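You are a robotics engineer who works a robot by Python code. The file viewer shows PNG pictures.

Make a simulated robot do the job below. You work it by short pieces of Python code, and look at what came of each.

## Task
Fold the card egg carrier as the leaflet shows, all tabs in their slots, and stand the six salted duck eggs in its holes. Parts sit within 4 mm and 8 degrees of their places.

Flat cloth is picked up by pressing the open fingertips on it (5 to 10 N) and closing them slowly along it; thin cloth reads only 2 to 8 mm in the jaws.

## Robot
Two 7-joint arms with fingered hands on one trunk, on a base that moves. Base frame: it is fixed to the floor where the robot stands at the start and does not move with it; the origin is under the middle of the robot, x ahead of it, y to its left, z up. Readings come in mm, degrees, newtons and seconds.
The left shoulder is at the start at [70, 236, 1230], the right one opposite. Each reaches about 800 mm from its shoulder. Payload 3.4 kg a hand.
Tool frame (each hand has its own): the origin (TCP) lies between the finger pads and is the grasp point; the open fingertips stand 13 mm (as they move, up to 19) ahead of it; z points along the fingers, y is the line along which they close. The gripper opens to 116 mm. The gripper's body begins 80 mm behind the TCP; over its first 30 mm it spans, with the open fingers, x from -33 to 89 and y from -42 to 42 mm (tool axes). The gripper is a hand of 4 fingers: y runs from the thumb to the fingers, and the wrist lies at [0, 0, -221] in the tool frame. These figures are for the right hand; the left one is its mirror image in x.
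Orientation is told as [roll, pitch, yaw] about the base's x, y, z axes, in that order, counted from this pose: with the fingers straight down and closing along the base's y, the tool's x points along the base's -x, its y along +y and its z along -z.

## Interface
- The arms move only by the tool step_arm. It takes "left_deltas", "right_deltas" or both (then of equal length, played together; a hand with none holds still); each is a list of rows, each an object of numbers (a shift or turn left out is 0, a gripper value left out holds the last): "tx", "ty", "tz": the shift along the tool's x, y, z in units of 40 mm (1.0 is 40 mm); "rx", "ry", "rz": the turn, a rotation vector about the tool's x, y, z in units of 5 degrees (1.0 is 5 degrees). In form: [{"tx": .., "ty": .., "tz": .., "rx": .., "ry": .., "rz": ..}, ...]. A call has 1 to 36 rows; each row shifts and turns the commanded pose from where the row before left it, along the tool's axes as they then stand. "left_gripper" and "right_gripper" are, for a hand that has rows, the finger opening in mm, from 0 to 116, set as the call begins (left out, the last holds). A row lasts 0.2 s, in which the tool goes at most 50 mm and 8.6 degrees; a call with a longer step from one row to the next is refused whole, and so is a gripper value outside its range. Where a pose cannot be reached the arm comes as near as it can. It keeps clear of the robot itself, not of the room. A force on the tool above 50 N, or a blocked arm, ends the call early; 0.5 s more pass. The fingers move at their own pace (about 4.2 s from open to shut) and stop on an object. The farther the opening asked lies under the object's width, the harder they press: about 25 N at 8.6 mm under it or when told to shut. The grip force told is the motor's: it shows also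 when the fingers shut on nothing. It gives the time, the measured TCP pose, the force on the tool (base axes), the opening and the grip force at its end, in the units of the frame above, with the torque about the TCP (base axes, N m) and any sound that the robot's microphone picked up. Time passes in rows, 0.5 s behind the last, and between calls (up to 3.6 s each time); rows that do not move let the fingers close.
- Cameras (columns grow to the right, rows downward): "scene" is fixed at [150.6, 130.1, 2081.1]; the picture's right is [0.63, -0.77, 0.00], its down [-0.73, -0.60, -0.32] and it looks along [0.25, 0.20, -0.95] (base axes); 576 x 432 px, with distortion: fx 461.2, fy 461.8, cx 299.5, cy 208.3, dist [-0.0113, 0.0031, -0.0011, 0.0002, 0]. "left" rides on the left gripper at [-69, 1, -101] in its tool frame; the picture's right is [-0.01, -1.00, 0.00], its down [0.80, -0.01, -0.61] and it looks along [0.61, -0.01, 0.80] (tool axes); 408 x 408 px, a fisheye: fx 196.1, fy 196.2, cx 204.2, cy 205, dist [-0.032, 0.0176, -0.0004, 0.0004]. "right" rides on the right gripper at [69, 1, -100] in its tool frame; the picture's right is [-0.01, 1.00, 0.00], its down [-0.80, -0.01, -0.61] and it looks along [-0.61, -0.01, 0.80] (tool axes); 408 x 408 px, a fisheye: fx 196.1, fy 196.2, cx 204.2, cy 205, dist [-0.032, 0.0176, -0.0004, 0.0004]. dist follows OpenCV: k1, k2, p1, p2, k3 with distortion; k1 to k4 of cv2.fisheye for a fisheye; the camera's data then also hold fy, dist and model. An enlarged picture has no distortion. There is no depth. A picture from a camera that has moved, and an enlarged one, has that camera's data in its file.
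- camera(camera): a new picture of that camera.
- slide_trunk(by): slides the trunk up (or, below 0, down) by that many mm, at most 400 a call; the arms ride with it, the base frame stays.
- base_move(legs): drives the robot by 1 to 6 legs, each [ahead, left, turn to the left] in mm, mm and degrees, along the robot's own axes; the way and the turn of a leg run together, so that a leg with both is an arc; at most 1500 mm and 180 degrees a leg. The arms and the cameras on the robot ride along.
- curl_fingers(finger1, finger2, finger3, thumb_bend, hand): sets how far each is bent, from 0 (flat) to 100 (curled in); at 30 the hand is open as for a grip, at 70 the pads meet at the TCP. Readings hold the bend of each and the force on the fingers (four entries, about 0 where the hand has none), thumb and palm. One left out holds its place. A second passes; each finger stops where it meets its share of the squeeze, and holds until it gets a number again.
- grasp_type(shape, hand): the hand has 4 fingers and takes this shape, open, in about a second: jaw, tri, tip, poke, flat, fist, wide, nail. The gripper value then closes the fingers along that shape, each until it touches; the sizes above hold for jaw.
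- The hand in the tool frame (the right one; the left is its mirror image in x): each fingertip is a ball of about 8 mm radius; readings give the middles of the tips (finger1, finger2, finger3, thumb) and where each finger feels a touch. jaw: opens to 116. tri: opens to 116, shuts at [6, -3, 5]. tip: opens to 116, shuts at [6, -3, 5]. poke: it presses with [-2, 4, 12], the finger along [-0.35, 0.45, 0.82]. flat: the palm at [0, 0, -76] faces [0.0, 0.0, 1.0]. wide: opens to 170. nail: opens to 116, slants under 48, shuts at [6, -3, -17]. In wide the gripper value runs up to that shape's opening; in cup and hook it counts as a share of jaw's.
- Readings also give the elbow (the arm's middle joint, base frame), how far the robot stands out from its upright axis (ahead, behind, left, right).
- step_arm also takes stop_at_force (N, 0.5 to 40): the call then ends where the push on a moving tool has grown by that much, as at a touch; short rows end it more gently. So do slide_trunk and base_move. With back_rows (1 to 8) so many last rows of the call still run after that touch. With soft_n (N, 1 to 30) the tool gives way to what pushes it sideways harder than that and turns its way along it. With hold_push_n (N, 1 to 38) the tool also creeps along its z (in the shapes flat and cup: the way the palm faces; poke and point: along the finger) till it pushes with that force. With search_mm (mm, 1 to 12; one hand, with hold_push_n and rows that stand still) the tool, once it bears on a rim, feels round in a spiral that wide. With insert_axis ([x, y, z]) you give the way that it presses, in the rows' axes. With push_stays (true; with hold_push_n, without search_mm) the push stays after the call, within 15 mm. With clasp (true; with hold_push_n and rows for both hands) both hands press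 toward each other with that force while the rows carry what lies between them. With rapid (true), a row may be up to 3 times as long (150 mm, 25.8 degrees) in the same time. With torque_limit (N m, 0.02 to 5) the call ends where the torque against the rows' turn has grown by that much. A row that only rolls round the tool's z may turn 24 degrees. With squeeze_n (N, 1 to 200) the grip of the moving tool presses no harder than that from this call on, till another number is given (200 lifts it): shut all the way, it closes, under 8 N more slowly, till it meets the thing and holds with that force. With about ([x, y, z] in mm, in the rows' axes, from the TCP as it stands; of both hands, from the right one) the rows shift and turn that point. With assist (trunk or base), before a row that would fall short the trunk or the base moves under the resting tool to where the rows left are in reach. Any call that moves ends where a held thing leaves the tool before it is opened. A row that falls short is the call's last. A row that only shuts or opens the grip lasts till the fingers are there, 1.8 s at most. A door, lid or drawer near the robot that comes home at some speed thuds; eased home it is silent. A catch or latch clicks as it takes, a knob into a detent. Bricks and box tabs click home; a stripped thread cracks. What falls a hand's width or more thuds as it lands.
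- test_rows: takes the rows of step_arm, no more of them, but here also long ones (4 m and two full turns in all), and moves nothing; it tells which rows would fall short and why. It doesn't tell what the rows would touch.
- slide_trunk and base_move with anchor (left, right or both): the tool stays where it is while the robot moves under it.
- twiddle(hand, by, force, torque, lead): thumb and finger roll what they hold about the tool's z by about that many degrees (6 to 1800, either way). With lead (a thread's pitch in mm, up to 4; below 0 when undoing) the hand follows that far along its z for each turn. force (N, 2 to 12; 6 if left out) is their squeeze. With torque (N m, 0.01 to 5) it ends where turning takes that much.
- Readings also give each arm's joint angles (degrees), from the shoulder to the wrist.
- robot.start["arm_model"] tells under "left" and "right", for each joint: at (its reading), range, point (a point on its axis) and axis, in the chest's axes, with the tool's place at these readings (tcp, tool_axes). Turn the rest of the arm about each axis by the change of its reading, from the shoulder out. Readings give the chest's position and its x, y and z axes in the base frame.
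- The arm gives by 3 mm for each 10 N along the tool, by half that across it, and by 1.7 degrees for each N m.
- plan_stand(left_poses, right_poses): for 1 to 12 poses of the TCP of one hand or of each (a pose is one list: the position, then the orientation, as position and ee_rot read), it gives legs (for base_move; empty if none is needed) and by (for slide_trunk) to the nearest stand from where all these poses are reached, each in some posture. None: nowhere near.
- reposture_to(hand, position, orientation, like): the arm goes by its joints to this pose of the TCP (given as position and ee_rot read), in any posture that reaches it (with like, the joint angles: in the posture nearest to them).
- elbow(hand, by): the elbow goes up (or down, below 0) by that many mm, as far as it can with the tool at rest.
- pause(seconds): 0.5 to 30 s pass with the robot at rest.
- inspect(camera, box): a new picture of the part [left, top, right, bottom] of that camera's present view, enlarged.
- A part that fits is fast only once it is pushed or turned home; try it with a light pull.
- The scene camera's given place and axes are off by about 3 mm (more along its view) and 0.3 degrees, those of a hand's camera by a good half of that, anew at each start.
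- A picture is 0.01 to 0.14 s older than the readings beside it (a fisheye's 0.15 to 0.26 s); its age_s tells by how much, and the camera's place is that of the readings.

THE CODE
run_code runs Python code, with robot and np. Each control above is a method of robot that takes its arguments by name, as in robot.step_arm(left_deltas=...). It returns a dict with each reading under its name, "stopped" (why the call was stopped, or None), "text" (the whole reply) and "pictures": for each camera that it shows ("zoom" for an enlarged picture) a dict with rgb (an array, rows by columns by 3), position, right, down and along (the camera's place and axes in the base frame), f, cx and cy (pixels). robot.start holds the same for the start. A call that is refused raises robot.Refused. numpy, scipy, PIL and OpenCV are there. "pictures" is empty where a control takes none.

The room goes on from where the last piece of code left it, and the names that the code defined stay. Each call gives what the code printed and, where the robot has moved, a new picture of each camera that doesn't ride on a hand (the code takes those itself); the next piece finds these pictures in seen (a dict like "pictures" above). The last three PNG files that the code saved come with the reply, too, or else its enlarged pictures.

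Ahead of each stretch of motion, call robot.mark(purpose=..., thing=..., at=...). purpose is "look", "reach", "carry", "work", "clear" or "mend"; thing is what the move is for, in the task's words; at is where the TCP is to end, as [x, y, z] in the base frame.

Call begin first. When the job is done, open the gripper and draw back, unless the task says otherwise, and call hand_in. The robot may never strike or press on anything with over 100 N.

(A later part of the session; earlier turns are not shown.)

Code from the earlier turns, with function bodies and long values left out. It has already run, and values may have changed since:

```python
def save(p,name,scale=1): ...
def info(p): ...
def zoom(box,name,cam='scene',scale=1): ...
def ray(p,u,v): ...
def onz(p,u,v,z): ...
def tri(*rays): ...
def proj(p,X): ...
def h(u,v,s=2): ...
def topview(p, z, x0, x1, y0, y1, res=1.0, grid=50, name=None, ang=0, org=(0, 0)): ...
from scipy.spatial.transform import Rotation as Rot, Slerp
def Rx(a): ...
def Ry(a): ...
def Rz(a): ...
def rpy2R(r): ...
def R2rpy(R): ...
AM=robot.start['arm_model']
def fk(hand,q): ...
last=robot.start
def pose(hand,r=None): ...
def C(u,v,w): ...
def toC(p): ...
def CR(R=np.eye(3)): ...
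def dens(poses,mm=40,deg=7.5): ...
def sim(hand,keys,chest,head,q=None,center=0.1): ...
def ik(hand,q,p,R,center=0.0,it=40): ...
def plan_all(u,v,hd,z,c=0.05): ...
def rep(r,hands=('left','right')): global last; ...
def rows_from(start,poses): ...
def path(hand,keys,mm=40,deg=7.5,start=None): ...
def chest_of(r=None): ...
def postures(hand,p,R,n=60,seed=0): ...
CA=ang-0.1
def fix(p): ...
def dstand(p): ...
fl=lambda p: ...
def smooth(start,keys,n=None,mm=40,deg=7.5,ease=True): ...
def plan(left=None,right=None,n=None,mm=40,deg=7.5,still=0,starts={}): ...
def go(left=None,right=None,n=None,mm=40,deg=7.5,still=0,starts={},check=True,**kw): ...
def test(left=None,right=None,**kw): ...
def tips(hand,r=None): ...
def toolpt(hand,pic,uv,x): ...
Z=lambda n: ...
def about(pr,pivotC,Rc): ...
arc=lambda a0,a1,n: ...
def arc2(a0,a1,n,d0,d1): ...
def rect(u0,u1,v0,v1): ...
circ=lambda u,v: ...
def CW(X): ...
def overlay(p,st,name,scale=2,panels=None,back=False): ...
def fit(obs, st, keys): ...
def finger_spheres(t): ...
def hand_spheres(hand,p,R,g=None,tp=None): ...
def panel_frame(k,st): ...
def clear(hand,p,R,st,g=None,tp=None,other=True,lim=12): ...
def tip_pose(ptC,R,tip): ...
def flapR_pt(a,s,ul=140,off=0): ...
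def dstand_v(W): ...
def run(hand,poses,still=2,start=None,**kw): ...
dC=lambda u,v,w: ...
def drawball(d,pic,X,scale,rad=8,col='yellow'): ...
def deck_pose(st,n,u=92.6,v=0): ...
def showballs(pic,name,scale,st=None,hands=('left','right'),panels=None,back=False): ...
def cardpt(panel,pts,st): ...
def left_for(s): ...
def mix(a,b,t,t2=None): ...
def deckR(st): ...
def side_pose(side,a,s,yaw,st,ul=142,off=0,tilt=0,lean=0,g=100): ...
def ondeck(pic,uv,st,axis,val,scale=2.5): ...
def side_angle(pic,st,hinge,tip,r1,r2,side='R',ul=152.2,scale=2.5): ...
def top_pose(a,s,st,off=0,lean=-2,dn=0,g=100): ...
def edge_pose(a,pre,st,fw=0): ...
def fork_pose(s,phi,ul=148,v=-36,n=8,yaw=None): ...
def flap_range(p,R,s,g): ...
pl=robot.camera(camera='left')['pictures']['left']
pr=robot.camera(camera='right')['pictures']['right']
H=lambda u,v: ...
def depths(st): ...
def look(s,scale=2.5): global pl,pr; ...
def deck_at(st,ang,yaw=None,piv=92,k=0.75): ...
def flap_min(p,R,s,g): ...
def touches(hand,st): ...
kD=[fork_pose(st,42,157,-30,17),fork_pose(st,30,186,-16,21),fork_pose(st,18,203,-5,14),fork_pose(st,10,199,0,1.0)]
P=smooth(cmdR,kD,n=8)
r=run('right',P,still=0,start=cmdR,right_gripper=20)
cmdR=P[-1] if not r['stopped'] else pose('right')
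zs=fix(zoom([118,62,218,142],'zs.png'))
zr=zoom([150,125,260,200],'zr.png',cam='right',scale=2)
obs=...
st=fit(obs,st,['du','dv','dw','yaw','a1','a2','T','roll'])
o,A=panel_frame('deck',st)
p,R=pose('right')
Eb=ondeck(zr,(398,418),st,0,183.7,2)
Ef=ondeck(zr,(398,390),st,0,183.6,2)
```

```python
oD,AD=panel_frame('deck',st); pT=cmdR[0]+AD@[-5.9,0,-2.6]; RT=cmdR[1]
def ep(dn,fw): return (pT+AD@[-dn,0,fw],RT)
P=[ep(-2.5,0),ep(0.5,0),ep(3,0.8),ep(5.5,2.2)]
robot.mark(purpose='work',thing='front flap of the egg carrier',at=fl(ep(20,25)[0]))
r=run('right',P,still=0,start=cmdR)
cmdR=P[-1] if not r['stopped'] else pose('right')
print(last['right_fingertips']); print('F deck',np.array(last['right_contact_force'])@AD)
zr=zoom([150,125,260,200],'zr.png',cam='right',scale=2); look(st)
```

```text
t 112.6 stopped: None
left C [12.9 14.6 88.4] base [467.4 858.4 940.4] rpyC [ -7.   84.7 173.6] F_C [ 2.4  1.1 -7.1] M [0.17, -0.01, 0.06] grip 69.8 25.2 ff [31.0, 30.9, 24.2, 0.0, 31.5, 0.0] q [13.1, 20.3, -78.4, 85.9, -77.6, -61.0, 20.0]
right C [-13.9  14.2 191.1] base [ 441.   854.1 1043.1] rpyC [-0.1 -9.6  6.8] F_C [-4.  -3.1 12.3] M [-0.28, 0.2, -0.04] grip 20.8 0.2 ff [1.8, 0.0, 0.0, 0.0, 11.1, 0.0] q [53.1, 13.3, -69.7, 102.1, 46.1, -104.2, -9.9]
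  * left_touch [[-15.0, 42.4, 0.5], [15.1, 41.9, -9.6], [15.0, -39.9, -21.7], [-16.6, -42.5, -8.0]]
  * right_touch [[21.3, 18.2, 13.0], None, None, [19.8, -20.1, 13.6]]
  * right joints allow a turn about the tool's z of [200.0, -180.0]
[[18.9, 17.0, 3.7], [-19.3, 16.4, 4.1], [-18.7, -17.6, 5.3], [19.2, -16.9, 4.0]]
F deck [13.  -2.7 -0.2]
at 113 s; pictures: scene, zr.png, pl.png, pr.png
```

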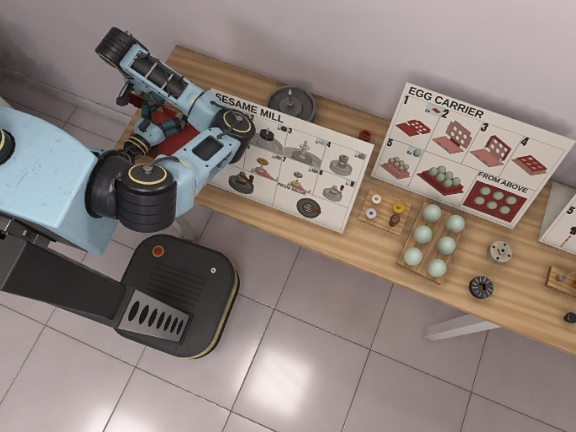

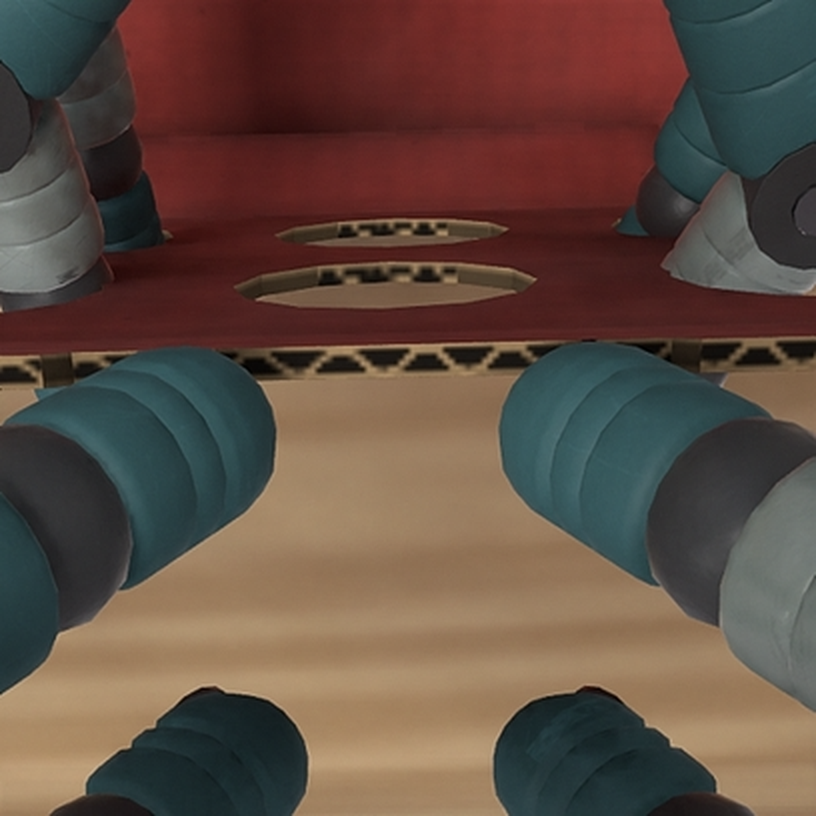

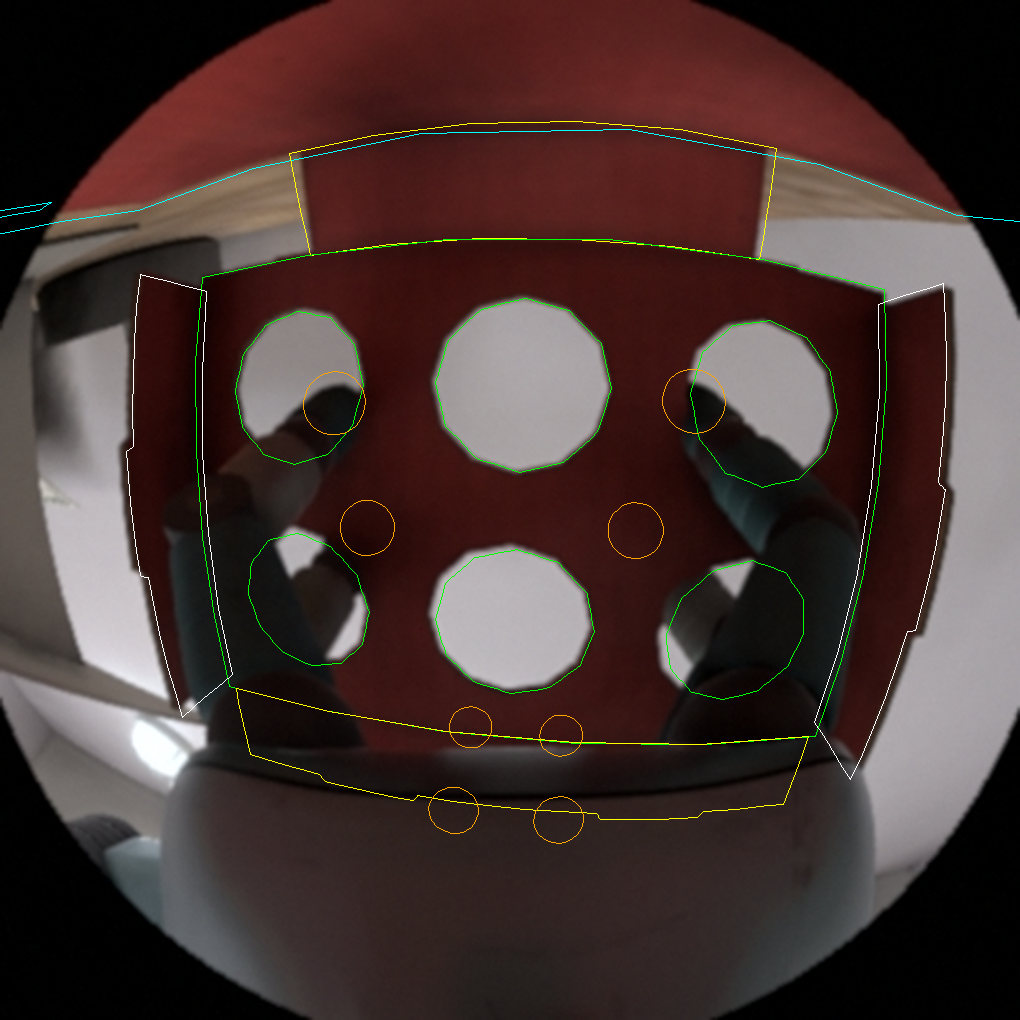

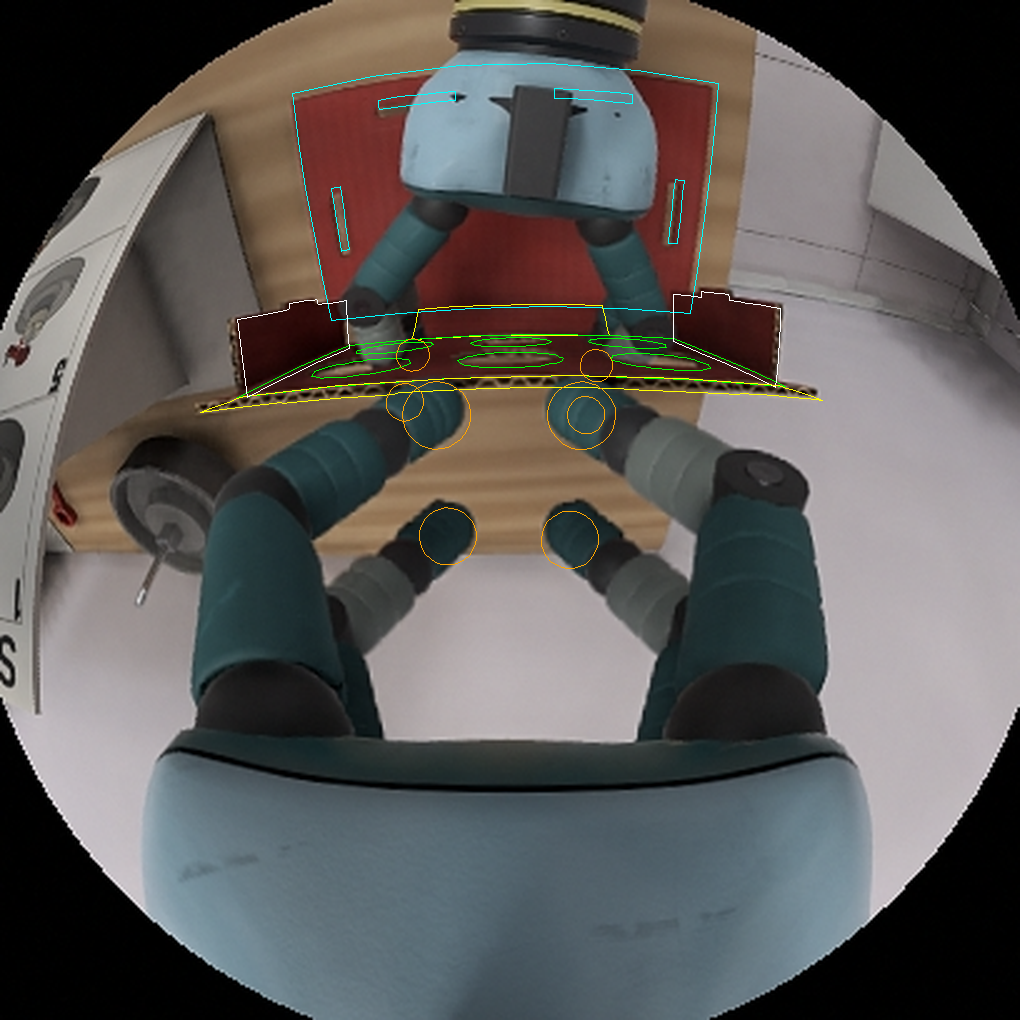

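```python
P=[ep(6.5,5),ep(7.5,8),ep(8.7,11),ep(10.2,14),ep(12,17),ep(14,19.5)]
r=run('right',P,still=0,start=cmdR)
cmdR=P[-1] if not r['stopped'] else pose('right')
print(last['right_fingertips']); print('F deck',np.array(last['right_contact_force'])@AD)
s1={**st,'T':42,'dw':st['dw']-2}; look(s1)
zs=fix(zoom([118,62,218,142],'zs.png')); showballs(zs,'zs.png',2,s1)
```

```text
t 114.3 stopped: None
left C [13.1 13.7 91. ] base [467.7 857.6 943. ] rpyC [ -6.2  85.  174.4] F_C [-2.3 -0.7 -1.6] M [0.13, -0.08, 0.0] grip 60.6 25.2 ff [15.9, 25.2, 7.9, 0.0, 34.9, 0.0] q [12.9, 20.5, -78.5, 86.6, -77.8, -61.3, 19.7]
right C [-26.1  12.1 172.4] base [ 429.2  850.3 1024.4] rpyC [  0.1 -10.    6.7] F_C [2.5 1.1 2.7] M [-0.03, 0.0, -0.01] grip 20.2 0.1 ff [0.0, 0.0, 0.1, 0.0, 2.5, 0.0] q [51.9, 14.5, -72.5, 104.0, 44.7, -102.1, -7.6]
  * left_touch [[-14.6, 33.2, 14.1], [16.7, 39.9, -12.7], [14.3, -38.2, -32.4], [-19.0, -43.0, -3.9]]
  * right_touch [None, None, None, [23.6, -19.1, 13.3]]
  * right joints allow a turn about the tool's z of [200.0, -180.0]
[[18.5, 18.9, 5.4], [-19.3, 16.4, 4.1], [-18.7, -17.6, 5.3], [18.0, -17.8, 4.0]]
F deck [ 1.6  0.8 -3.4]
at 114 s; pictures: scene, pl.png, pr.png, zs.png
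```

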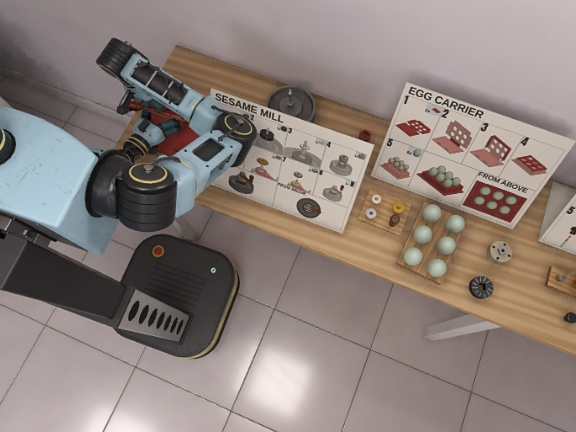

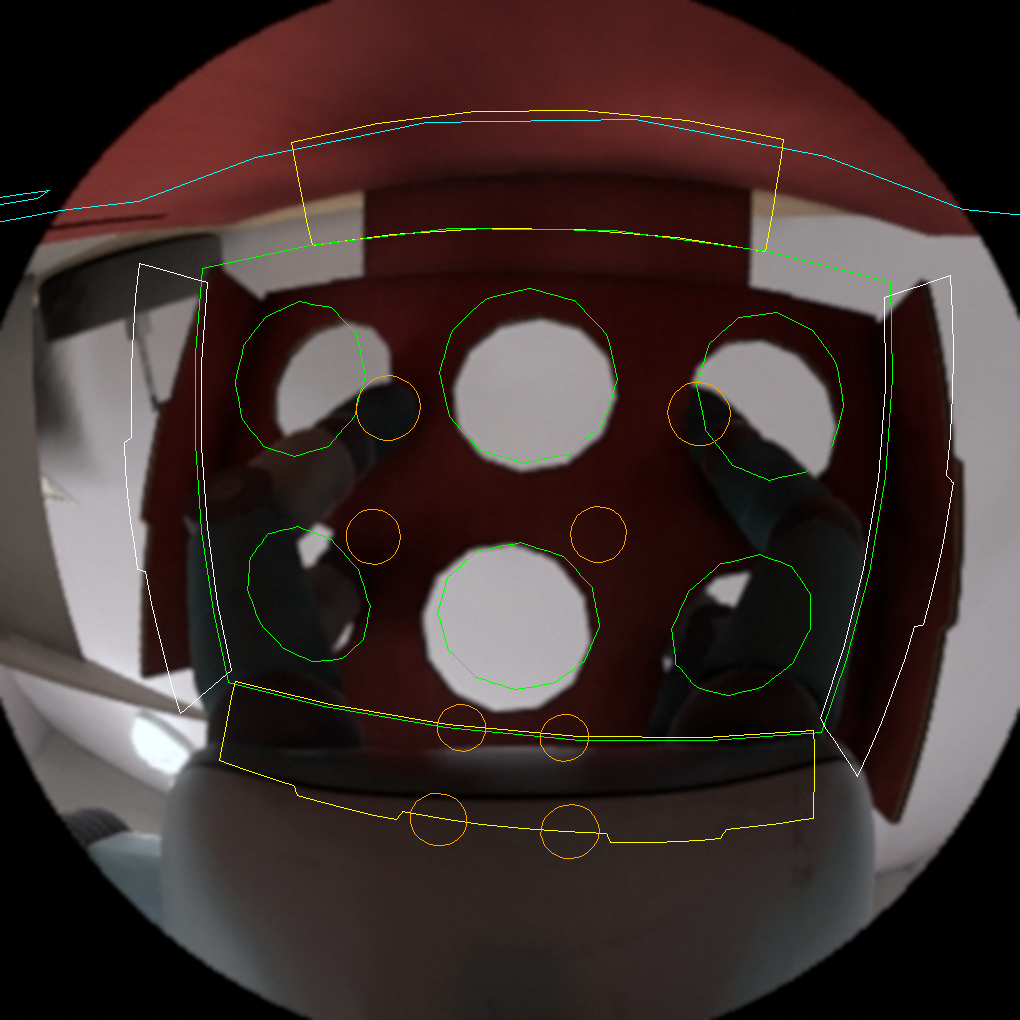

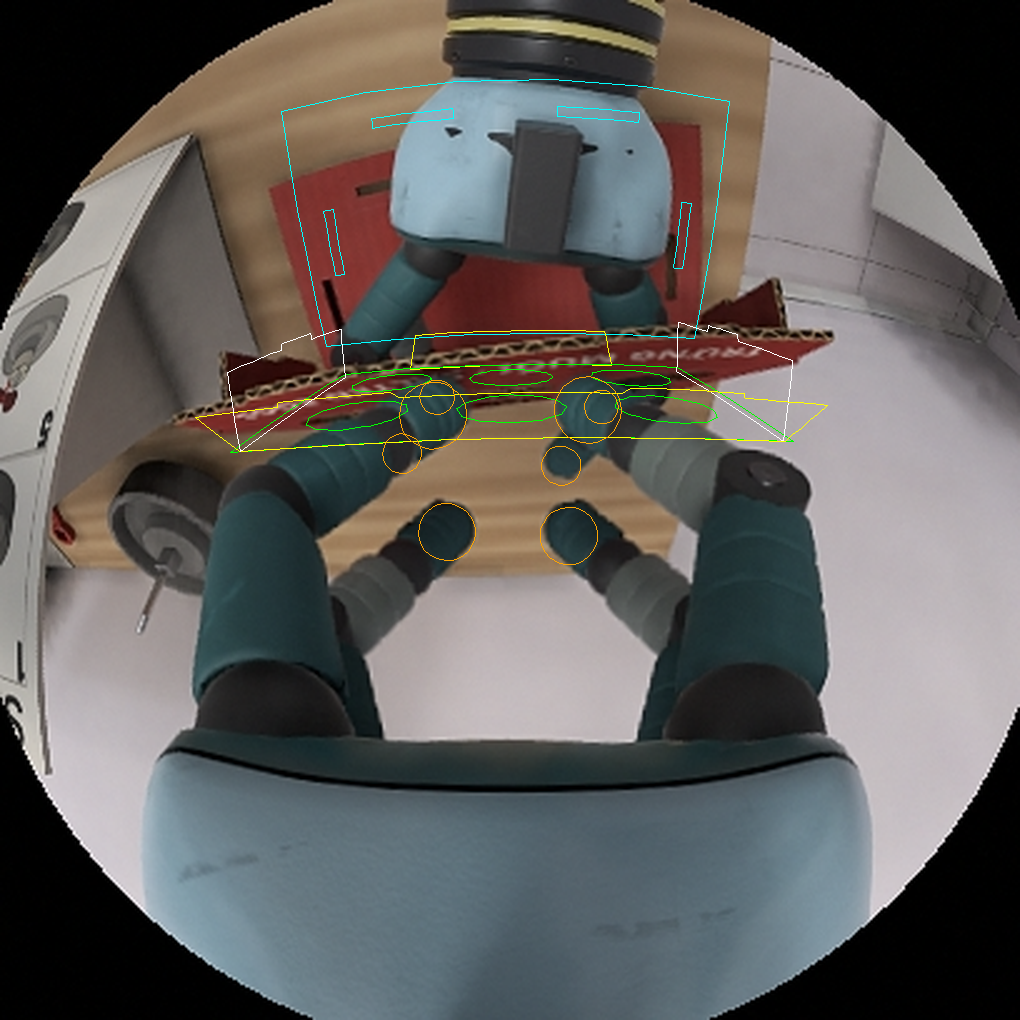

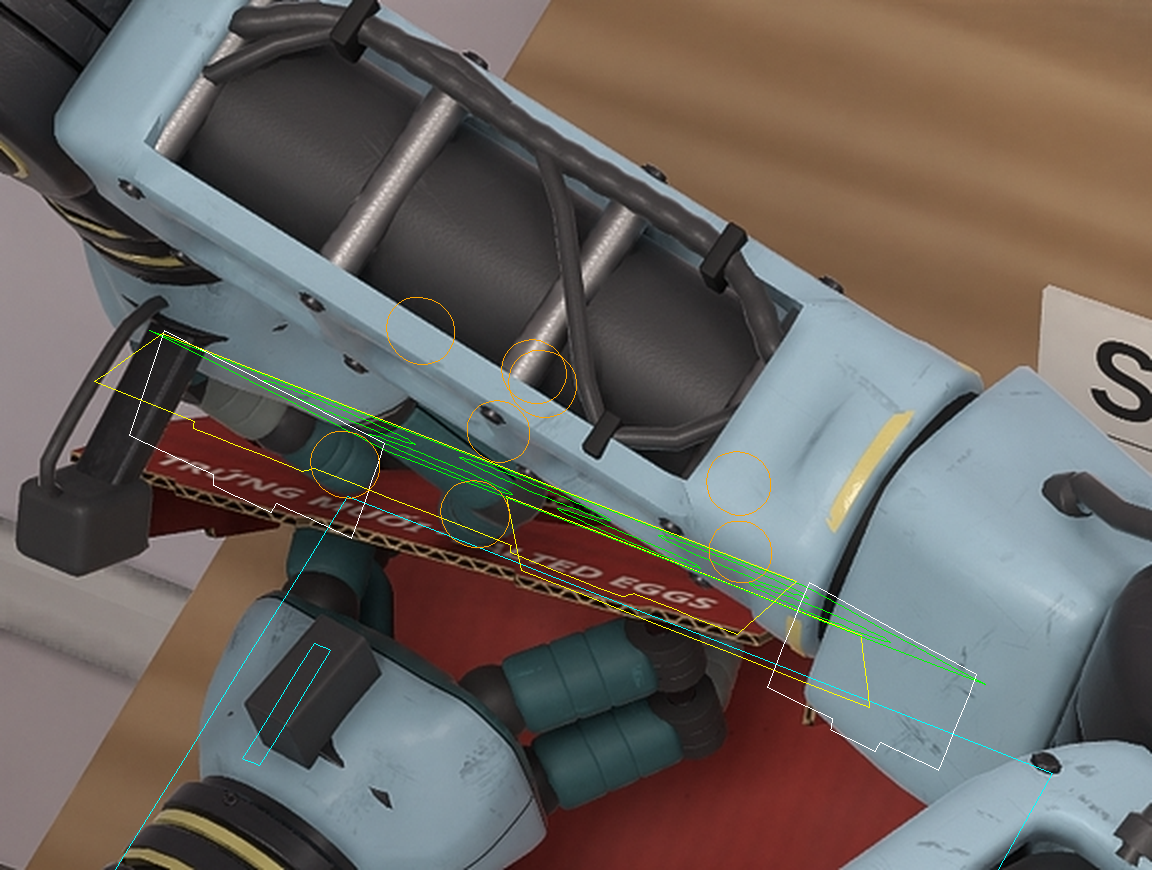

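```python
obs=[(pl,H(453,397),'deck',(63.9,-19.5,-2)),(pl,H(616,392),'deck',(63.9,19.5,-2)),(pl,H(507,627),'deck',(121.3,0,-1.4)),(pl,H(364,274),'wall',(28.3,-55,0)),(pl,H(750,286),'wall',(28.3,55,0)),
(pl,H(266,293),'deck',(29,-93,0)),(pl,H(876,316),'deck',(29,93,0)),(pr,H(833,334),'T',(183.7,90,-1.4)),(pr,H(172,419),'T',(183.7,-90,-1.4)),(pr,H(269,188),'base',(-145.3,-111,0)),(pr,H(700,125),'base',(-145.3,111,0)),
(zs,h(73,454),'T',(183.7,90,-1.4)),(zs,h(764,641),'T',(183.7,-90,-1.4)),(pl,H(364,190),'base',(0,-55,0)),(pl,H(752,188),'base',(0,55,0)),(pr,H(780,279),'L',(152.2,120.7,-1.4)),(pr,H(222,352),'R',(152.2,-120.7,-1.4))]
st=fit(obs,{**st,'a1':90,'a2':38,'yaw':14,'du':55},['du','dv','dw','yaw','a1','a2','T','roll','pitch']); print(st['a1']+st['a2'])
print(depths(st)); print(touches('right',st)); print(touches('left',st)); print(last['left_fingertips'],last['left_bend'])
showballs(pl,'pl.png',2.5,st); showballs(pr,'pr.png',2.5,st); showballs(zs,'zs.png',2,st)
```

```text
{'du': 43.1, 'dv': 23.5, 'dw': 12.2, 'yaw': 13.7, 'a1': 92.7, 'a2': 31.1, 'T': 7.1, 'roll': -1.1, 'pitch': -3.7} res mm [ 0.8 -2.2 -0.4  1.4 -0.9  1.5 -1.2  0.9  1.2  0.5 -0.5 -0.8  0.5 -0.7 -0.5  1.3  1.4  0.7  0.2 -0.   0.3  0.3  1.   1.5 -2.1  0.3 -0.7  0.9  1.1  1.1 -2.5
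  0.5  0.6  0.5]
123.80574241818553
[[ 71.6 -34.1   4. ]
 [103.2 -44.9 -19.3]
 [ 94.6  18.2 -32.2]
 [ 63.4  41.2  -8.9]]
[None, None, None, array([175.1, -13.9,  -0.6])]
[array([ 70.5, -38.7,  -4.2]), array([112.2, -40.7,  -4.7]), array([114.5,  39.8,  -4.4]), array([70.5, 39.7, -3.4])]
[[-19.6, 30.5, 6.5], [20.0, 40.0, 4.6], [19.2, -24.9, 5.5], [-20.6, -46.3, 4.4]] [54.0, 48.0, 59.0, 44.0]
at 114 s; pictures: pl.png, pr.png, zs.png
```

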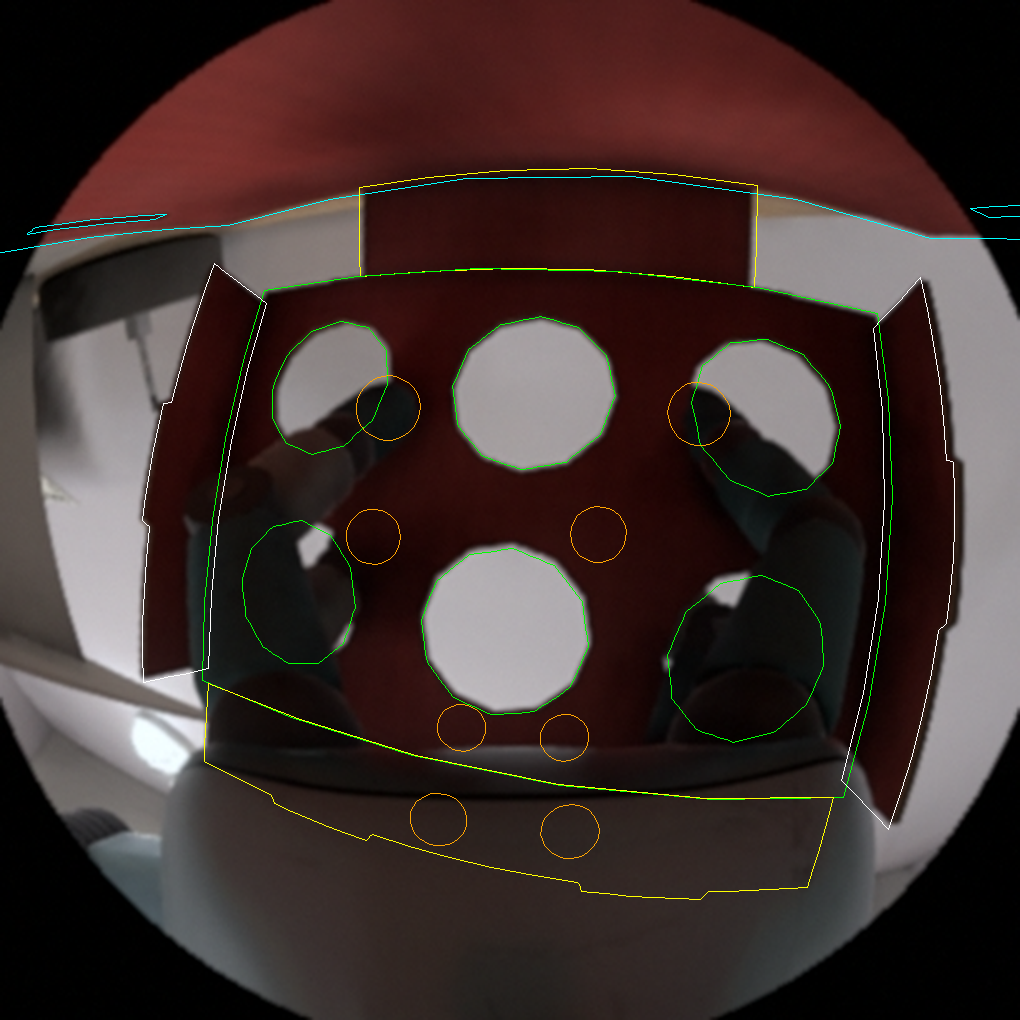

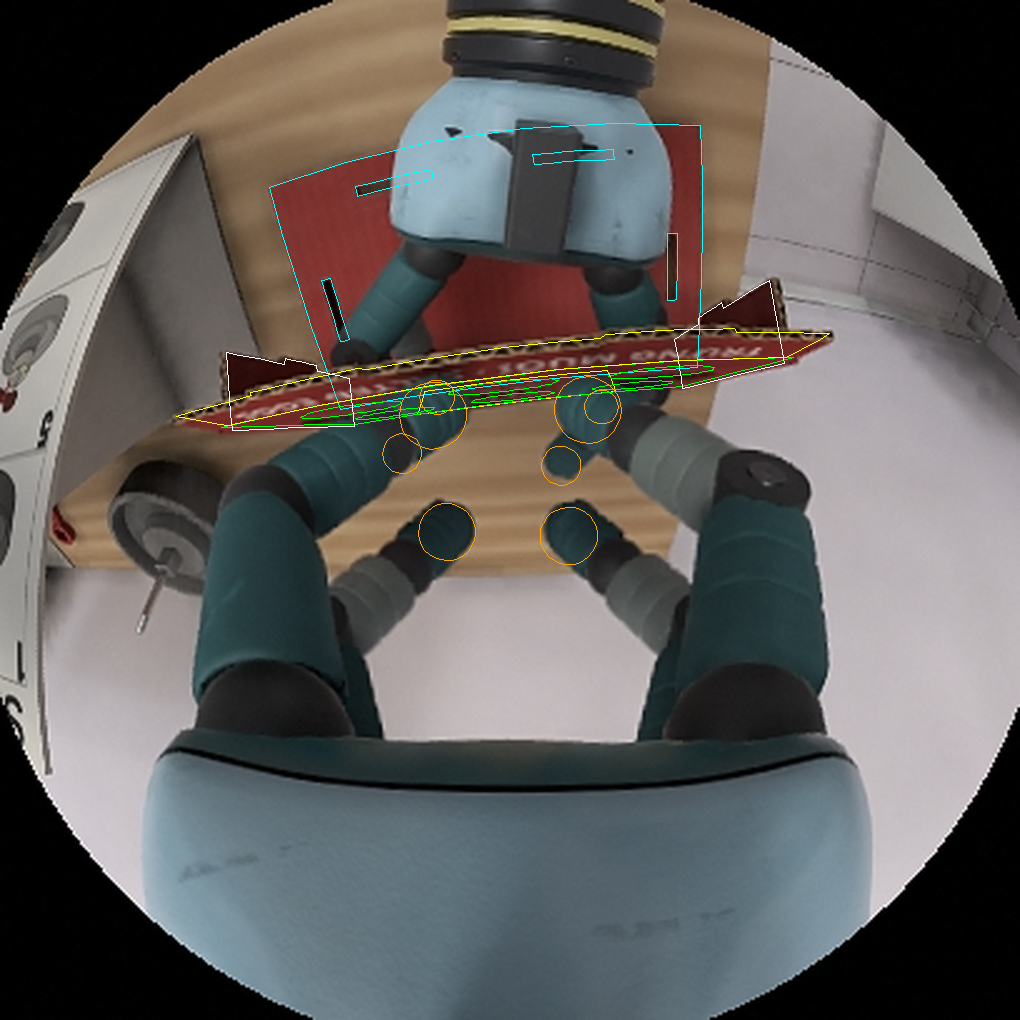

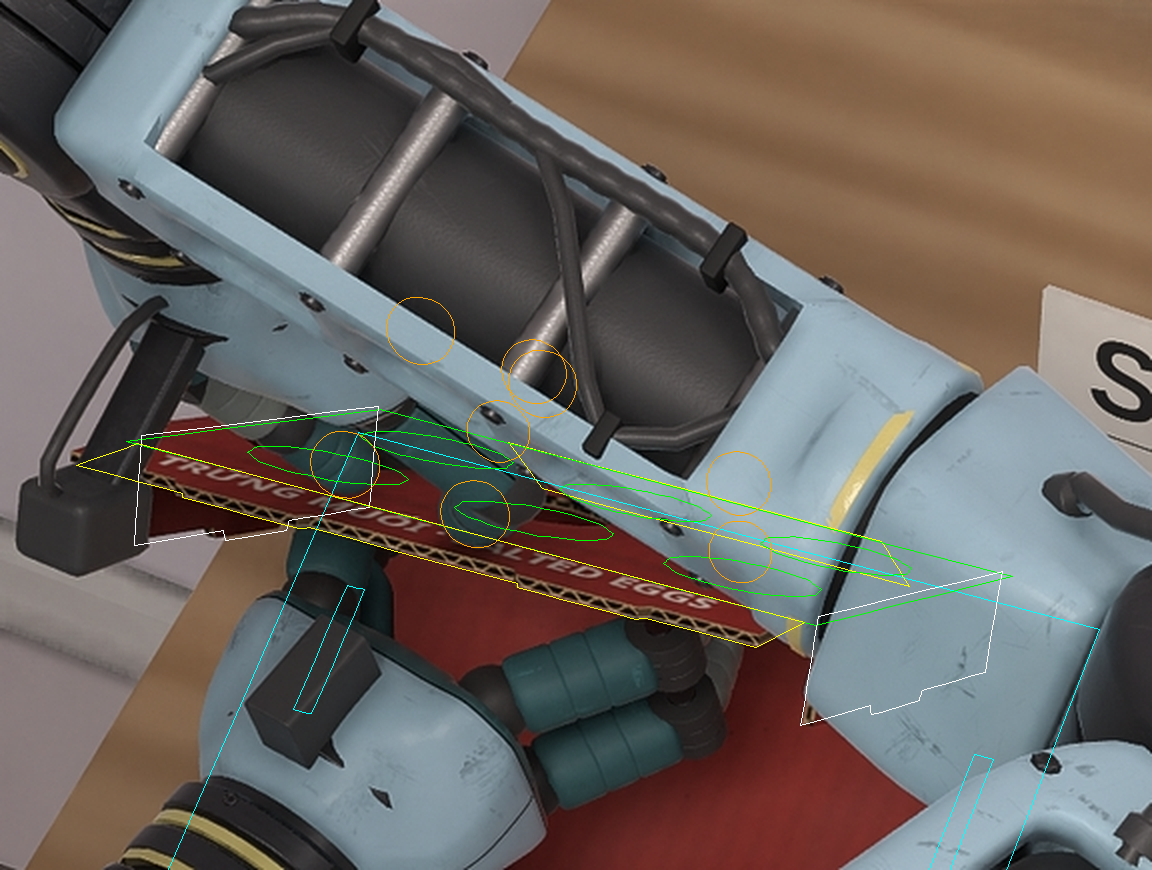

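```python
c,A=chest_of()
for hd in ('right','left'):
    q=np.array(last[hd+'_joint angles']); pp,RR,pts,axs=fk(hd,q); W=c+pts@A.T
    print(hd,[np.round(toC(w)).tolist() for w in W], 'elbow',toC(np.array(last[hd+'_elbow'])), np.linalg.norm(np.diff(pts,axis=0),axis=1))
def armclear(hd,q,c,A):
    pp,RR,pts,axs=fk(hd,q); W=c+pts@A.T; wr=c+A@(pp+RR@[0,0,-221])
    return min(dstand(W[3]+(wr-W[3])*t) for t in np.linspace(0,1,25)), toC(W[3])
print('now',armclear('right',last['right_joint angles'],c,A))
sF={**st,'du':-20,'dv':25,'dw':0,'yaw':8,'pitch':0,'roll':0,'a1':0,'a2':0}
for phi,ul in ((0,135),(15,135),(0,97)):
    p,R=fork_pose(sF,phi,ul,0,8); print(phi,ul,toC(p))
    out=postures('right',p,R,40)
    for m,q,e in sorted(out,key=lambda x:x[2][2])[::4]: print('   ',round(m),np.round(q),armclear('right',q,c,A))
```

```text
right [[-319.0, -232.0, 498.0], [-305.0, -297.0, 498.0], [-240.0, -304.0, 449.0], [-82.0, -293.0, 337.0], [-61.0, -194.0, 343.0], [-66.0, 7.0, 391.0], [-56.0, 8.0, 337.0]] elbow [ -82.1 -292.   337. ] [ 66.9  82.1 193.6 101.4 206.3  55. ]
left [[-389.0, 99.0, 498.0], [-403.0, 165.0, 498.0], [-392.0, 196.0, 423.0], [-354.0, 246.0, 240.0], [-306.0, 179.0, 181.0], [-211.0, 11.0, 110.0], [-156.0, 11.0, 105.0]] elbow [-357.2  244.3  240.7] [ 66.9  82.  193.6 101.2 206.4  55. ]
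now (np.float64(151.09160460998908), array([ -82.4, -293. ,  336.8]))
0 135 [132.5  46.4  13. ]
15 135 [130.6  46.2  17.7]
    2 [ 42. -21. -23.  31.  -8. -64. -53.] (np.float64(110.93712024619984), array([-141.8, -154. ,  329.2]))
    3 [  48.  -14.  -52.   30. -161.   64.  136.] (np.float64(99.86142100927266), array([-122.3, -170.4,  336.2]))
    8 [  72.  -15. -137.   31.  103.  -45.  -32.] (np.float64(106.95579314226548), array([ -90.3, -158.5,  397. ]))
0 97 [94.9 41.1 13. ]
at 114 s; pictures: none, as the robot has not moved
```

```python
sF={**st,'du':-25,'dv':25,'dw':0.7,'yaw':8,'pitch':0,'roll':0,'a1':0,'a2':0,'T':0}
def hold_pose(s,lean,yaw=-90,v=0,u=-141,up=0,g=100,az=0):
    R=CR(Rz(s['yaw']+az)@Ry(-lean)@Rz(yaw)); sg=1 if yaw<0 else -1
    return (CW(cardpt('base',[u,v,8+up],s))[0]-R@[0,sg*(g/2+8),5],R)
def lfork(s,phi,ul,n=8,v=0,far=False):
    R=CR(Rz(s['yaw'])@Ry(-phi)@Rz(180)); return (CW(cardpt('deck',[ul,v,n],s))[0]-R@[19 if far else -19,0,5],R)
print(cardpt('base',[[-145.3,111,0],[-145.3,-111,0],[0,111,0]],sF))
pR,RR_=pose('right')
for dz in (100,150):
  for lean in (20,35):
    for v,az in ((0,0),(-90,45)):
        hp=hold_pose(sF,lean,v=v,az=az,u=-141 if az==0 else -126)
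        keys=[(pR+dC(0,0,40),RR_),(C(-130,-150,200),CR(Ry(-20)@Rz(-40))),(hp[0]+[0,0,dz]+dC(0,-140,0),hp[1])]
        t=robot.test_rows(**plan(right=keys))['text'].split('\n')[0]
        ps=postures('right',hp[0]+[0,0,dz],hp[1],20)
        print(dz,lean,v,az,'TCP',toC(hp[0]),'wrist',toC(hp[0]+hp[1]@[0,0,-221]),t[:150],'|',[(round(m),np.round(q).tolist(),np.round(e).tolist()) for m,q,e in ps[:1]])
  for phi,ul in ((0,140),(10,135),(0,97)):
        p,R=lfork(sF,phi,ul); ps=postures('left',p+[0,0,dz],R,20); print('  left',dz,phi,ul,[(round(m),np.round(q).tolist(),np.round(e).tolist()) for m,q,e in ps[:2]])
def P6(pr): return fl(pr[0])+fl(R2rpy(pr[1]))
for lean in (20,30,40):
    t=robot.plan_stand(left_poses=[P6(lfork(sF,10,135)),P6(lfork(sF,0,97)),P6(lfork({**sF,'a1':46,'a2':18},0,140))],right_poses=[P6(hold_pose(sF,lean))]); print(lean,t['text'])
zoom([0,60,290,330],'zb.png',scale=2);
```

```text
[[-184.3  114.7    0.7]
 [-153.4 -105.1    0.7]
 [ -40.4  134.9    0.7]]
100 20 0 0 TCP [-220.3   -2.4   -6.4] wrist [-295.1  -13.   201.2] right hand would fall short: row 7, 8, 9, 10, 11, 12, 13 (row 7: joint 4 at its end (1 is at the shoulder); short by 23.0 mm and 5.0 degrees; another  | [(16, [-34.0, -7.0, -57.0, 118.0, 133.0, 87.0, -133.0], [-453.0, -271.0, 267.0])]
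100 20 -90 45 TCP [-171.1 -126.6   -6.4] wrist [-216.6 -186.9  201.2] right hand would fall short: row 7, 8, 9, 10, 11, 12 (row 7: joint 4 at its end (1 is at the shoulder); short by 19.0 mm and 3.0 degrees; the last pos | [(2, [-52.0, -11.0, -20.0, 142.0, -10.0, -77.0, -39.0], [-508.0, -277.0, 312.0])]
100 35 0 0 TCP [-214.5   -1.6  -20.5] wrist [-340.   -19.3  160.6] right hand would fall short: row 7, 8, 9, 10, 11, 12, 13, 14 (row 7: joint 4 at its end (1 is at the shoulder); short by 28.0 mm and 6.0 degrees; anot | [(14, [1.0, 11.0, -86.0, 113.0, -34.0, -101.0, 83.0], [-295.0, -318.0, 224.0])]
100 35 -90 45 TCP [-167.6 -121.9  -20.5] wrist [-243.9 -223.1  160.6] right hand would fall short: row 7, 8, 9, 10, 11, 12 (row 7: joint 4 at its end (1 is at the shoulder); short by 24.0 mm and 5.0 degrees; another post | [(5, [-56.0, 6.0, -15.0, 139.0, 9.0, -53.0, -34.0], [-509.0, -361.0, 324.0])]
  left 100 0 140 [(15, [77.0, -8.0, -106.0, 31.0, 96.0, -71.0, -55.0], [-137.0, 155.0, 429.0]), (5, [56.0, -18.0, -23.0, 31.0, 9.0, -88.0, -67.0], [-161.0, 120.0, 375.0])]
  left 100 10 135 [(29, [74.0, 6.0, -96.0, 58.0, 72.0, -69.0, -37.0], [-145.0, 219.0, 418.0]), (9, [40.0, -14.0, -25.0, 58.0, 2.0, -91.0, -65.0], [-203.0, 128.0, 312.0])]
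  left 100 0 97 [(28, [75.0, 5.0, -98.0, 58.0, 82.0, -74.0, -39.0], [-144.0, 217.0, 422.0]), (9, [40.0, -14.0, -25.0, 58.0, 6.0, -99.0, -65.0], [-202.0, 127.0, 314.0])]
150 20 0 0 TCP [-220.3   -2.4   -6.4] wrist [-295.1  -13.   201.2] right hand would fall short: row 7, 8, 9, 10, 11, 12, 13, 14 (row 7: joint 4 at its end (1 is at the shoulder); short by 23.0 mm and 5.0 degrees; the  | [(14, [68.0, -1.0, -112.0, 125.0, -134.0, 101.0, -46.0], [-69.0, -214.0, 385.0])]
150 20 -90 45 TCP [-171.1 -126.6   -6.4] wrist [-216.6 -186.9  201.2] right hand would fall short: row 7, 8, 9, 10, 11 (row 7: joint 4 at its end (1 is at the shoulder); short by 22.0 mm and 4.0 degrees; the last pose is | []
150 35 0 0 TCP [-214.5   -1.6  -20.5] wrist [-340.   -19.3  160.6] right hand would fall short: row 7, 8, 9, 10, 11, 12, 13, 14 (row 7: joint 4 at its end (1 is at the shoulder); short by 28.0 mm and 6.0 degrees; the  | [(6, [-60.0, -15.0, -55.0, 121.0, 104.0, 59.0, -135.0], [-535.0, -250.0, 353.0])]
150 35 -90 45 TCP [-167.6 -121.9  -20.5] wrist [-243.9 -223.1  160.6] right hand would fall short: row 7, 8, 9, 10, 11, 12 (row 7: joint 4 at its end (1 is at the shoulder); short by 9.0 mm and 1.0 degrees; the last pose | []
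  left 150 0 140 [(20, [84.0, -3.0, -105.0, 42.0, 97.0, -75.0, -50.0], [-131.0, 181.0, 460.0]), (6, [55.0, -17.0, -23.0, 42.0, 10.0, -98.0, -66.0], [-162.0, 125.0, 371.0])]
  left 150 10 135 [(31, [82.0, 8.0, -99.0, 64.0, 78.0, -71.0, -34.0], [-140.0, 231.0, 453.0]), (20, [55.0, 1.0, -54.0, 64.0, -144.0, 93.0, 132.0], [-172.0, 197.0, 353.0])]
  left 150 0 97 [(31, [83.0, 8.0, -101.0, 64.0, 88.0, -76.0, -37.0], [-139.0, 230.0, 457.0]), (8, [42.0, -14.0, -25.0, 64.0, 7.0, -107.0, -64.0], [-195.0, 128.0, 321.0])]
20 legs: [[-75.0, 75.0, 0.0], [0.0, 0.0, -30.0]]
by: -200.0
30 legs: [[-75.0, 75.0, 0.0], [0.0, 0.0, -30.0]]
by: -200.0
40 legs: [[-75.0, 150.0, 0.0], [0.0, 0.0, -60.0]]
by: -300.0
at 114 s; pictures: scene, zb.png
```

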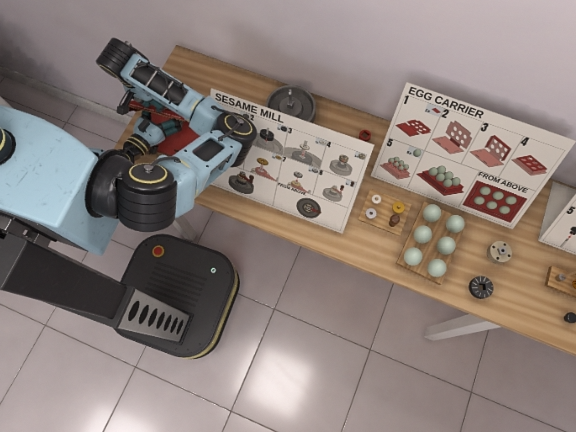

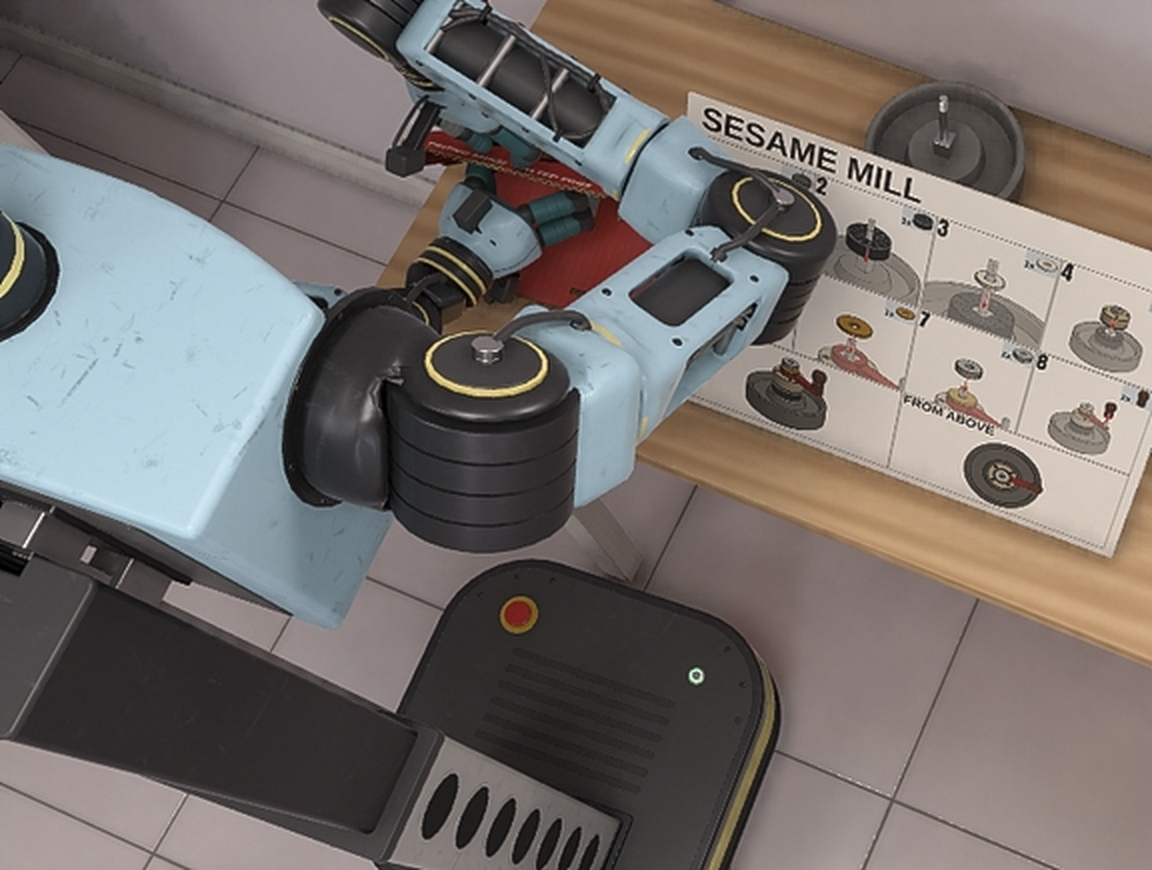

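```python
sc=fix(robot.camera(camera='scene')['pictures']['scene']); zb=fix(robot.inspect(camera='scene',box=[0,60,290,330])['pictures']['zoom'])
c0,A0=chest_of()
for uv in ((195,535),(322,320),(335,625),(392,515)):
    o,d=ray(zb,*h(*uv)); ol=(o-c0)@A0; dl=d@A0
    print(uv,[np.round(ol+dl*(y-ol[1])/dl[1]).tolist() for y in (-120,-145)])
sF={**sF,'du':-22,'dv':24}
sR={**sF,'a1':46,'a2':18}
oD,AD=panel_frame('deck',{**st,'a2':st['a2']}); pL,RL=pose('left'); relL=(AD.T@(pL-oD),AD.T@RL)
def lheld(s): o,A=panel_frame('deck',s); return (o+A@relL[0],A@relL[1])
Lk=[lheld(sR),lfork(sR,0,195,16),lfork(sR,0,142),lfork({**sF,'a1':20,'a2':10},6,135),lfork(sF,15,128),lfork(sF,0,97,10),lfork({**sR,'a1':40,'a2':15},0,135,-25),lfork({**sF,'a1':70,'a2':22},0,150,-11),lfork({**sF,'a1':90,'a2':45},0,150,-11),lfork({**sF,'a1':90,'a2':90},0,150,-11)]
print([np.round(toC(k[0])).tolist() for k in Lk], R2rpy(Rz(-CA)@Lk[0][1]))
def stance(ahead,left,turn,dz):
    hd=last['robot x, y, heading']; ctr=np.array([hd[0],hd[1],0.]); new=ctr+Rz(hd[2])@[ahead,left,dz]
    return new+Rz(turn)@(c0-ctr), Rz(turn)@A0
def follow(hand,q,path,c,A):
    rg=np.array(AM[hand]['range']); worst=99; err=0; qs=[]
    for p,R in path:
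        q,e,ea,pts=ik(hand,q,A.T@(p-c),Rot.from_matrix(A.T@R).as_matrix(),0.15,25); qs.append(q)
        worst=min(worst,np.min(np.minimum(q-rg[:,0],rg[:,1]-q))); err=max(err,e)
    return worst,err,qs
def emul(pr,c,A):
    Q=Rot.from_matrix(A0@A.T).as_matrix(); return (c0+Q@(pr[0]-c),Q@pr[1])
res=[]
for turn in (-15,-25,-35):
  for ah,lf in ((-50,0),(-50,-50),(-75,50),(-25,-50),(-75,0)):
    for dz in (-100,-170):
        c,A=stance(ah,lf,turn,dz)
        ml=[]; 
        for k in (Lk[4],Lk[6],Lk[9]):
            ps=postures('left',*emul(k,c,A),10); ml.append(round(ps[0][0]) if ps else None)
        hp=hold_pose(sF,30); ps=postures('right',*emul(hp,c,A),14)
        print(turn,ah,lf,dz,'left',ml,'right',[(round(m),np.round(q).tolist()) for m,q,e in ps[:1]],'wrist in chest',np.round(A.T@(hp[0]+hp[1]@[0,0,-221]-c)))
```

```text
(195, 535) [[-26.0, -120.0, 5.0], [-30.0, -145.0, 46.0]]
(322, 320) [[107.0, -120.0, -4.0], [95.0, -145.0, 37.0]]
(335, 625) [[-29.0, -120.0, -175.0], [-34.0, -145.0, -124.0]]
(392, 515) [[48.0, -120.0, -178.0], [40.0, -145.0, -128.0]]
[[31.0, 28.0, 68.0], [73.0, 37.0, 182.0], [57.0, 35.0, 131.0], [109.0, 42.0, 77.0], [122.0, 44.0, 18.0], [93.0, 40.0, 16.0], [98.0, 41.0, 96.0], [12.0, 29.0, 153.0], [-82.0, 16.0, 125.0], [-124.0, 10.0, 42.0]] [  11.8   21.8 -175. ]
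-15 -50 0 -100 left [2, 8, 0] right [(8, [-35.0, -15.0, -55.0, 106.0, 127.0, 69.0, -145.0])] wrist in chest [ 143.   81. -222.]
-15 -50 0 -170 left [1, 7, 0] right [(13, [61.0, -6.0, -108.0, 115.0, -150.0, 102.0, -69.0])] wrist in chest [ 142.   81. -152.]
-15 -50 -50 -100 left [39, 5, 0] right [(2, [46.0, -13.0, -111.0, 95.0, -162.0, 96.0, -74.0])] wrist in chest [ 130.  129. -222.]
-15 -50 -50 -170 left [1, 4, 0] right [(6, [61.0, -17.0, -108.0, 104.0, -146.0, 101.0, -68.0])] wrist in chest [ 130.  129. -152.]
-15 -75 50 -100 left [3, 13, 1] right [(18, [-23.0, -5.0, -54.0, 112.0, 141.0, 77.0, -144.0])] wrist in chest [ 180.   39. -222.]
-15 -75 50 -170 left [2, 13, 1] right [(19, [-14.0, -4.0, -61.0, 121.0, 144.0, 94.0, -144.0])] wrist in chest [ 179.   39. -152.]
-15 -25 -50 -100 left [1, 4, 0] right [(4, [47.0, -14.0, -114.0, 98.0, -160.0, 98.0, -70.0])] wrist in chest [ 106.  123. -222.]
-15 -25 -50 -170 left [1, 4, 0] right [(4, [63.0, -19.0, -111.0, 107.0, -144.0, 102.0, -62.0])] wrist in chest [ 105.  123. -152.]
-15 -75 0 -100 left [2, 10, 0] right [(8, [-27.0, -15.0, -55.0, 103.0, 132.0, 73.0, -143.0])] wrist in chest [ 167.   87. -222.]
-15 -75 0 -170 left [2, 8, 2] right [(13, [59.0, -4.0, -104.0, 112.0, -151.0, 101.0, -74.0])] wrist in chest [ 167.   87. -152.]
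-25 -50 0 -100 left [1, 3, 0] right [(6, [-35.0, -17.0, -58.0, 101.0, 128.0, 67.0, -151.0])] wrist in chest [ 126.  105. -222.]
-25 -50 0 -170 left [2, 6, 0] right [(11, [60.0, -12.0, -109.0, 110.0, -150.0, 98.0, -76.0])] wrist in chest [ 126.  105. -152.]
-25 -50 -50 -100 left [2, 3, 0] right [(2, [49.0, -21.0, -115.0, 90.0, -158.0, 90.0, -78.0])] wrist in chest [ 105.  151. -222.]
-25 -50 -50 -170 left [6, 10, 0] right [(0, [59.0, -23.0, -110.0, 99.0, -148.0, 97.0, -75.0])] wrist in chest [ 105.  151. -152.]
-25 -75 50 -100 left [1, 7, 0] right [(15, [-21.0, -8.0, -58.0, 106.0, 143.0, 75.0, -149.0])] wrist in chest [ 170.   70. -222.]
-25 -75 50 -170 left [1, 6, 0] right [(15, [-13.0, -8.0, -65.0, 116.0, 146.0, 91.0, -149.0])] wrist in chest [ 170.   70. -152.]
-25 -25 -50 -100 left [1, 4, 0] right [(3, [45.0, -20.0, -116.0, 94.0, -161.0, 94.0, -77.0])] wrist in chest [  83.  140. -222.]
-25 -25 -50 -170 left [6, 13, None] right [(0, [56.0, -23.0, -111.0, 103.0, -150.0, 101.0, -73.0])] wrist in chest [  83.  140. -152.]
-25 -75 0 -100 left [2, 5, 1] right [(5, [-27.0, -18.0, -59.0, 98.0, 132.0, 70.0, -149.0])] wrist in chest [ 149.  116. -222.]
-25 -75 0 -170 left [1, 3, 1] right [(11, [59.0, -12.0, -106.0, 106.0, -151.0, 96.0, -81.0])] wrist in chest [ 149.  116. -152.]
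-35 -50 0 -100 left [3, 6, 0] right [(4, [-35.0, -19.0, -62.0, 97.0, 129.0, 65.0, -156.0])] wrist in chest [ 106.  127. -222.]
-35 -50 0 -170 left [5, 15, None] right [(4, [-32.0, -19.0, -70.0, 106.0, 131.0, 79.0, -158.0])] wrist in chest [ 106.  127. -152.]
-35 -50 -50 -100 left [5, 10, None] right [(0, [-34.0, -23.0, -66.0, 86.0, 124.0, 65.0, -148.0])] wrist in chest [  78.  168. -222.]
-35 -50 -50 -170 left [11, 19, None] right [(0, [-30.0, -23.0, -75.0, 95.0, 128.0, 80.0, -150.0])] wrist in chest [  78.  168. -152.]
-35 -75 50 -100 left [3, 4, 0] right [(11, [-19.0, -12.0, -62.0, 101.0, 145.0, 73.0, -155.0])] wrist in chest [ 155.  100. -222.]
-35 -75 50 -170 left [3, 10, 0] right [(13, [60.0, -8.0, -106.0, 110.0, -151.0, 91.0, -89.0])] wrist in chest [ 155.  100. -152.]
-35 -25 -50 -100 left [2, 12, None] right [(0, [-46.0, -23.0, -63.0, 90.0, 116.0, 58.0, -151.0])] wrist in chest [  57.  153. -222.]
-35 -25 -50 -170 left [7, 21, None] right [(0, [-48.0, -23.0, -72.0, 99.0, 116.0, 69.0, -156.0])] wrist in chest [  57.  153. -152.]
-35 -75 0 -100 left [4, 5, 0] right [(3, [47.0, -16.0, -112.0, 92.0, -161.0, 85.0, -91.0])] wrist in chest [ 127.  141. -222.]
-35 -75 0 -170 left [6, 13, 0] right [(4, [59.0, -19.0, -108.0, 101.0, -150.0, 91.0, -87.0])] wrist in chest [ 127.  141. -152.]
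at 114 s; pictures: 304_zoom.png
```

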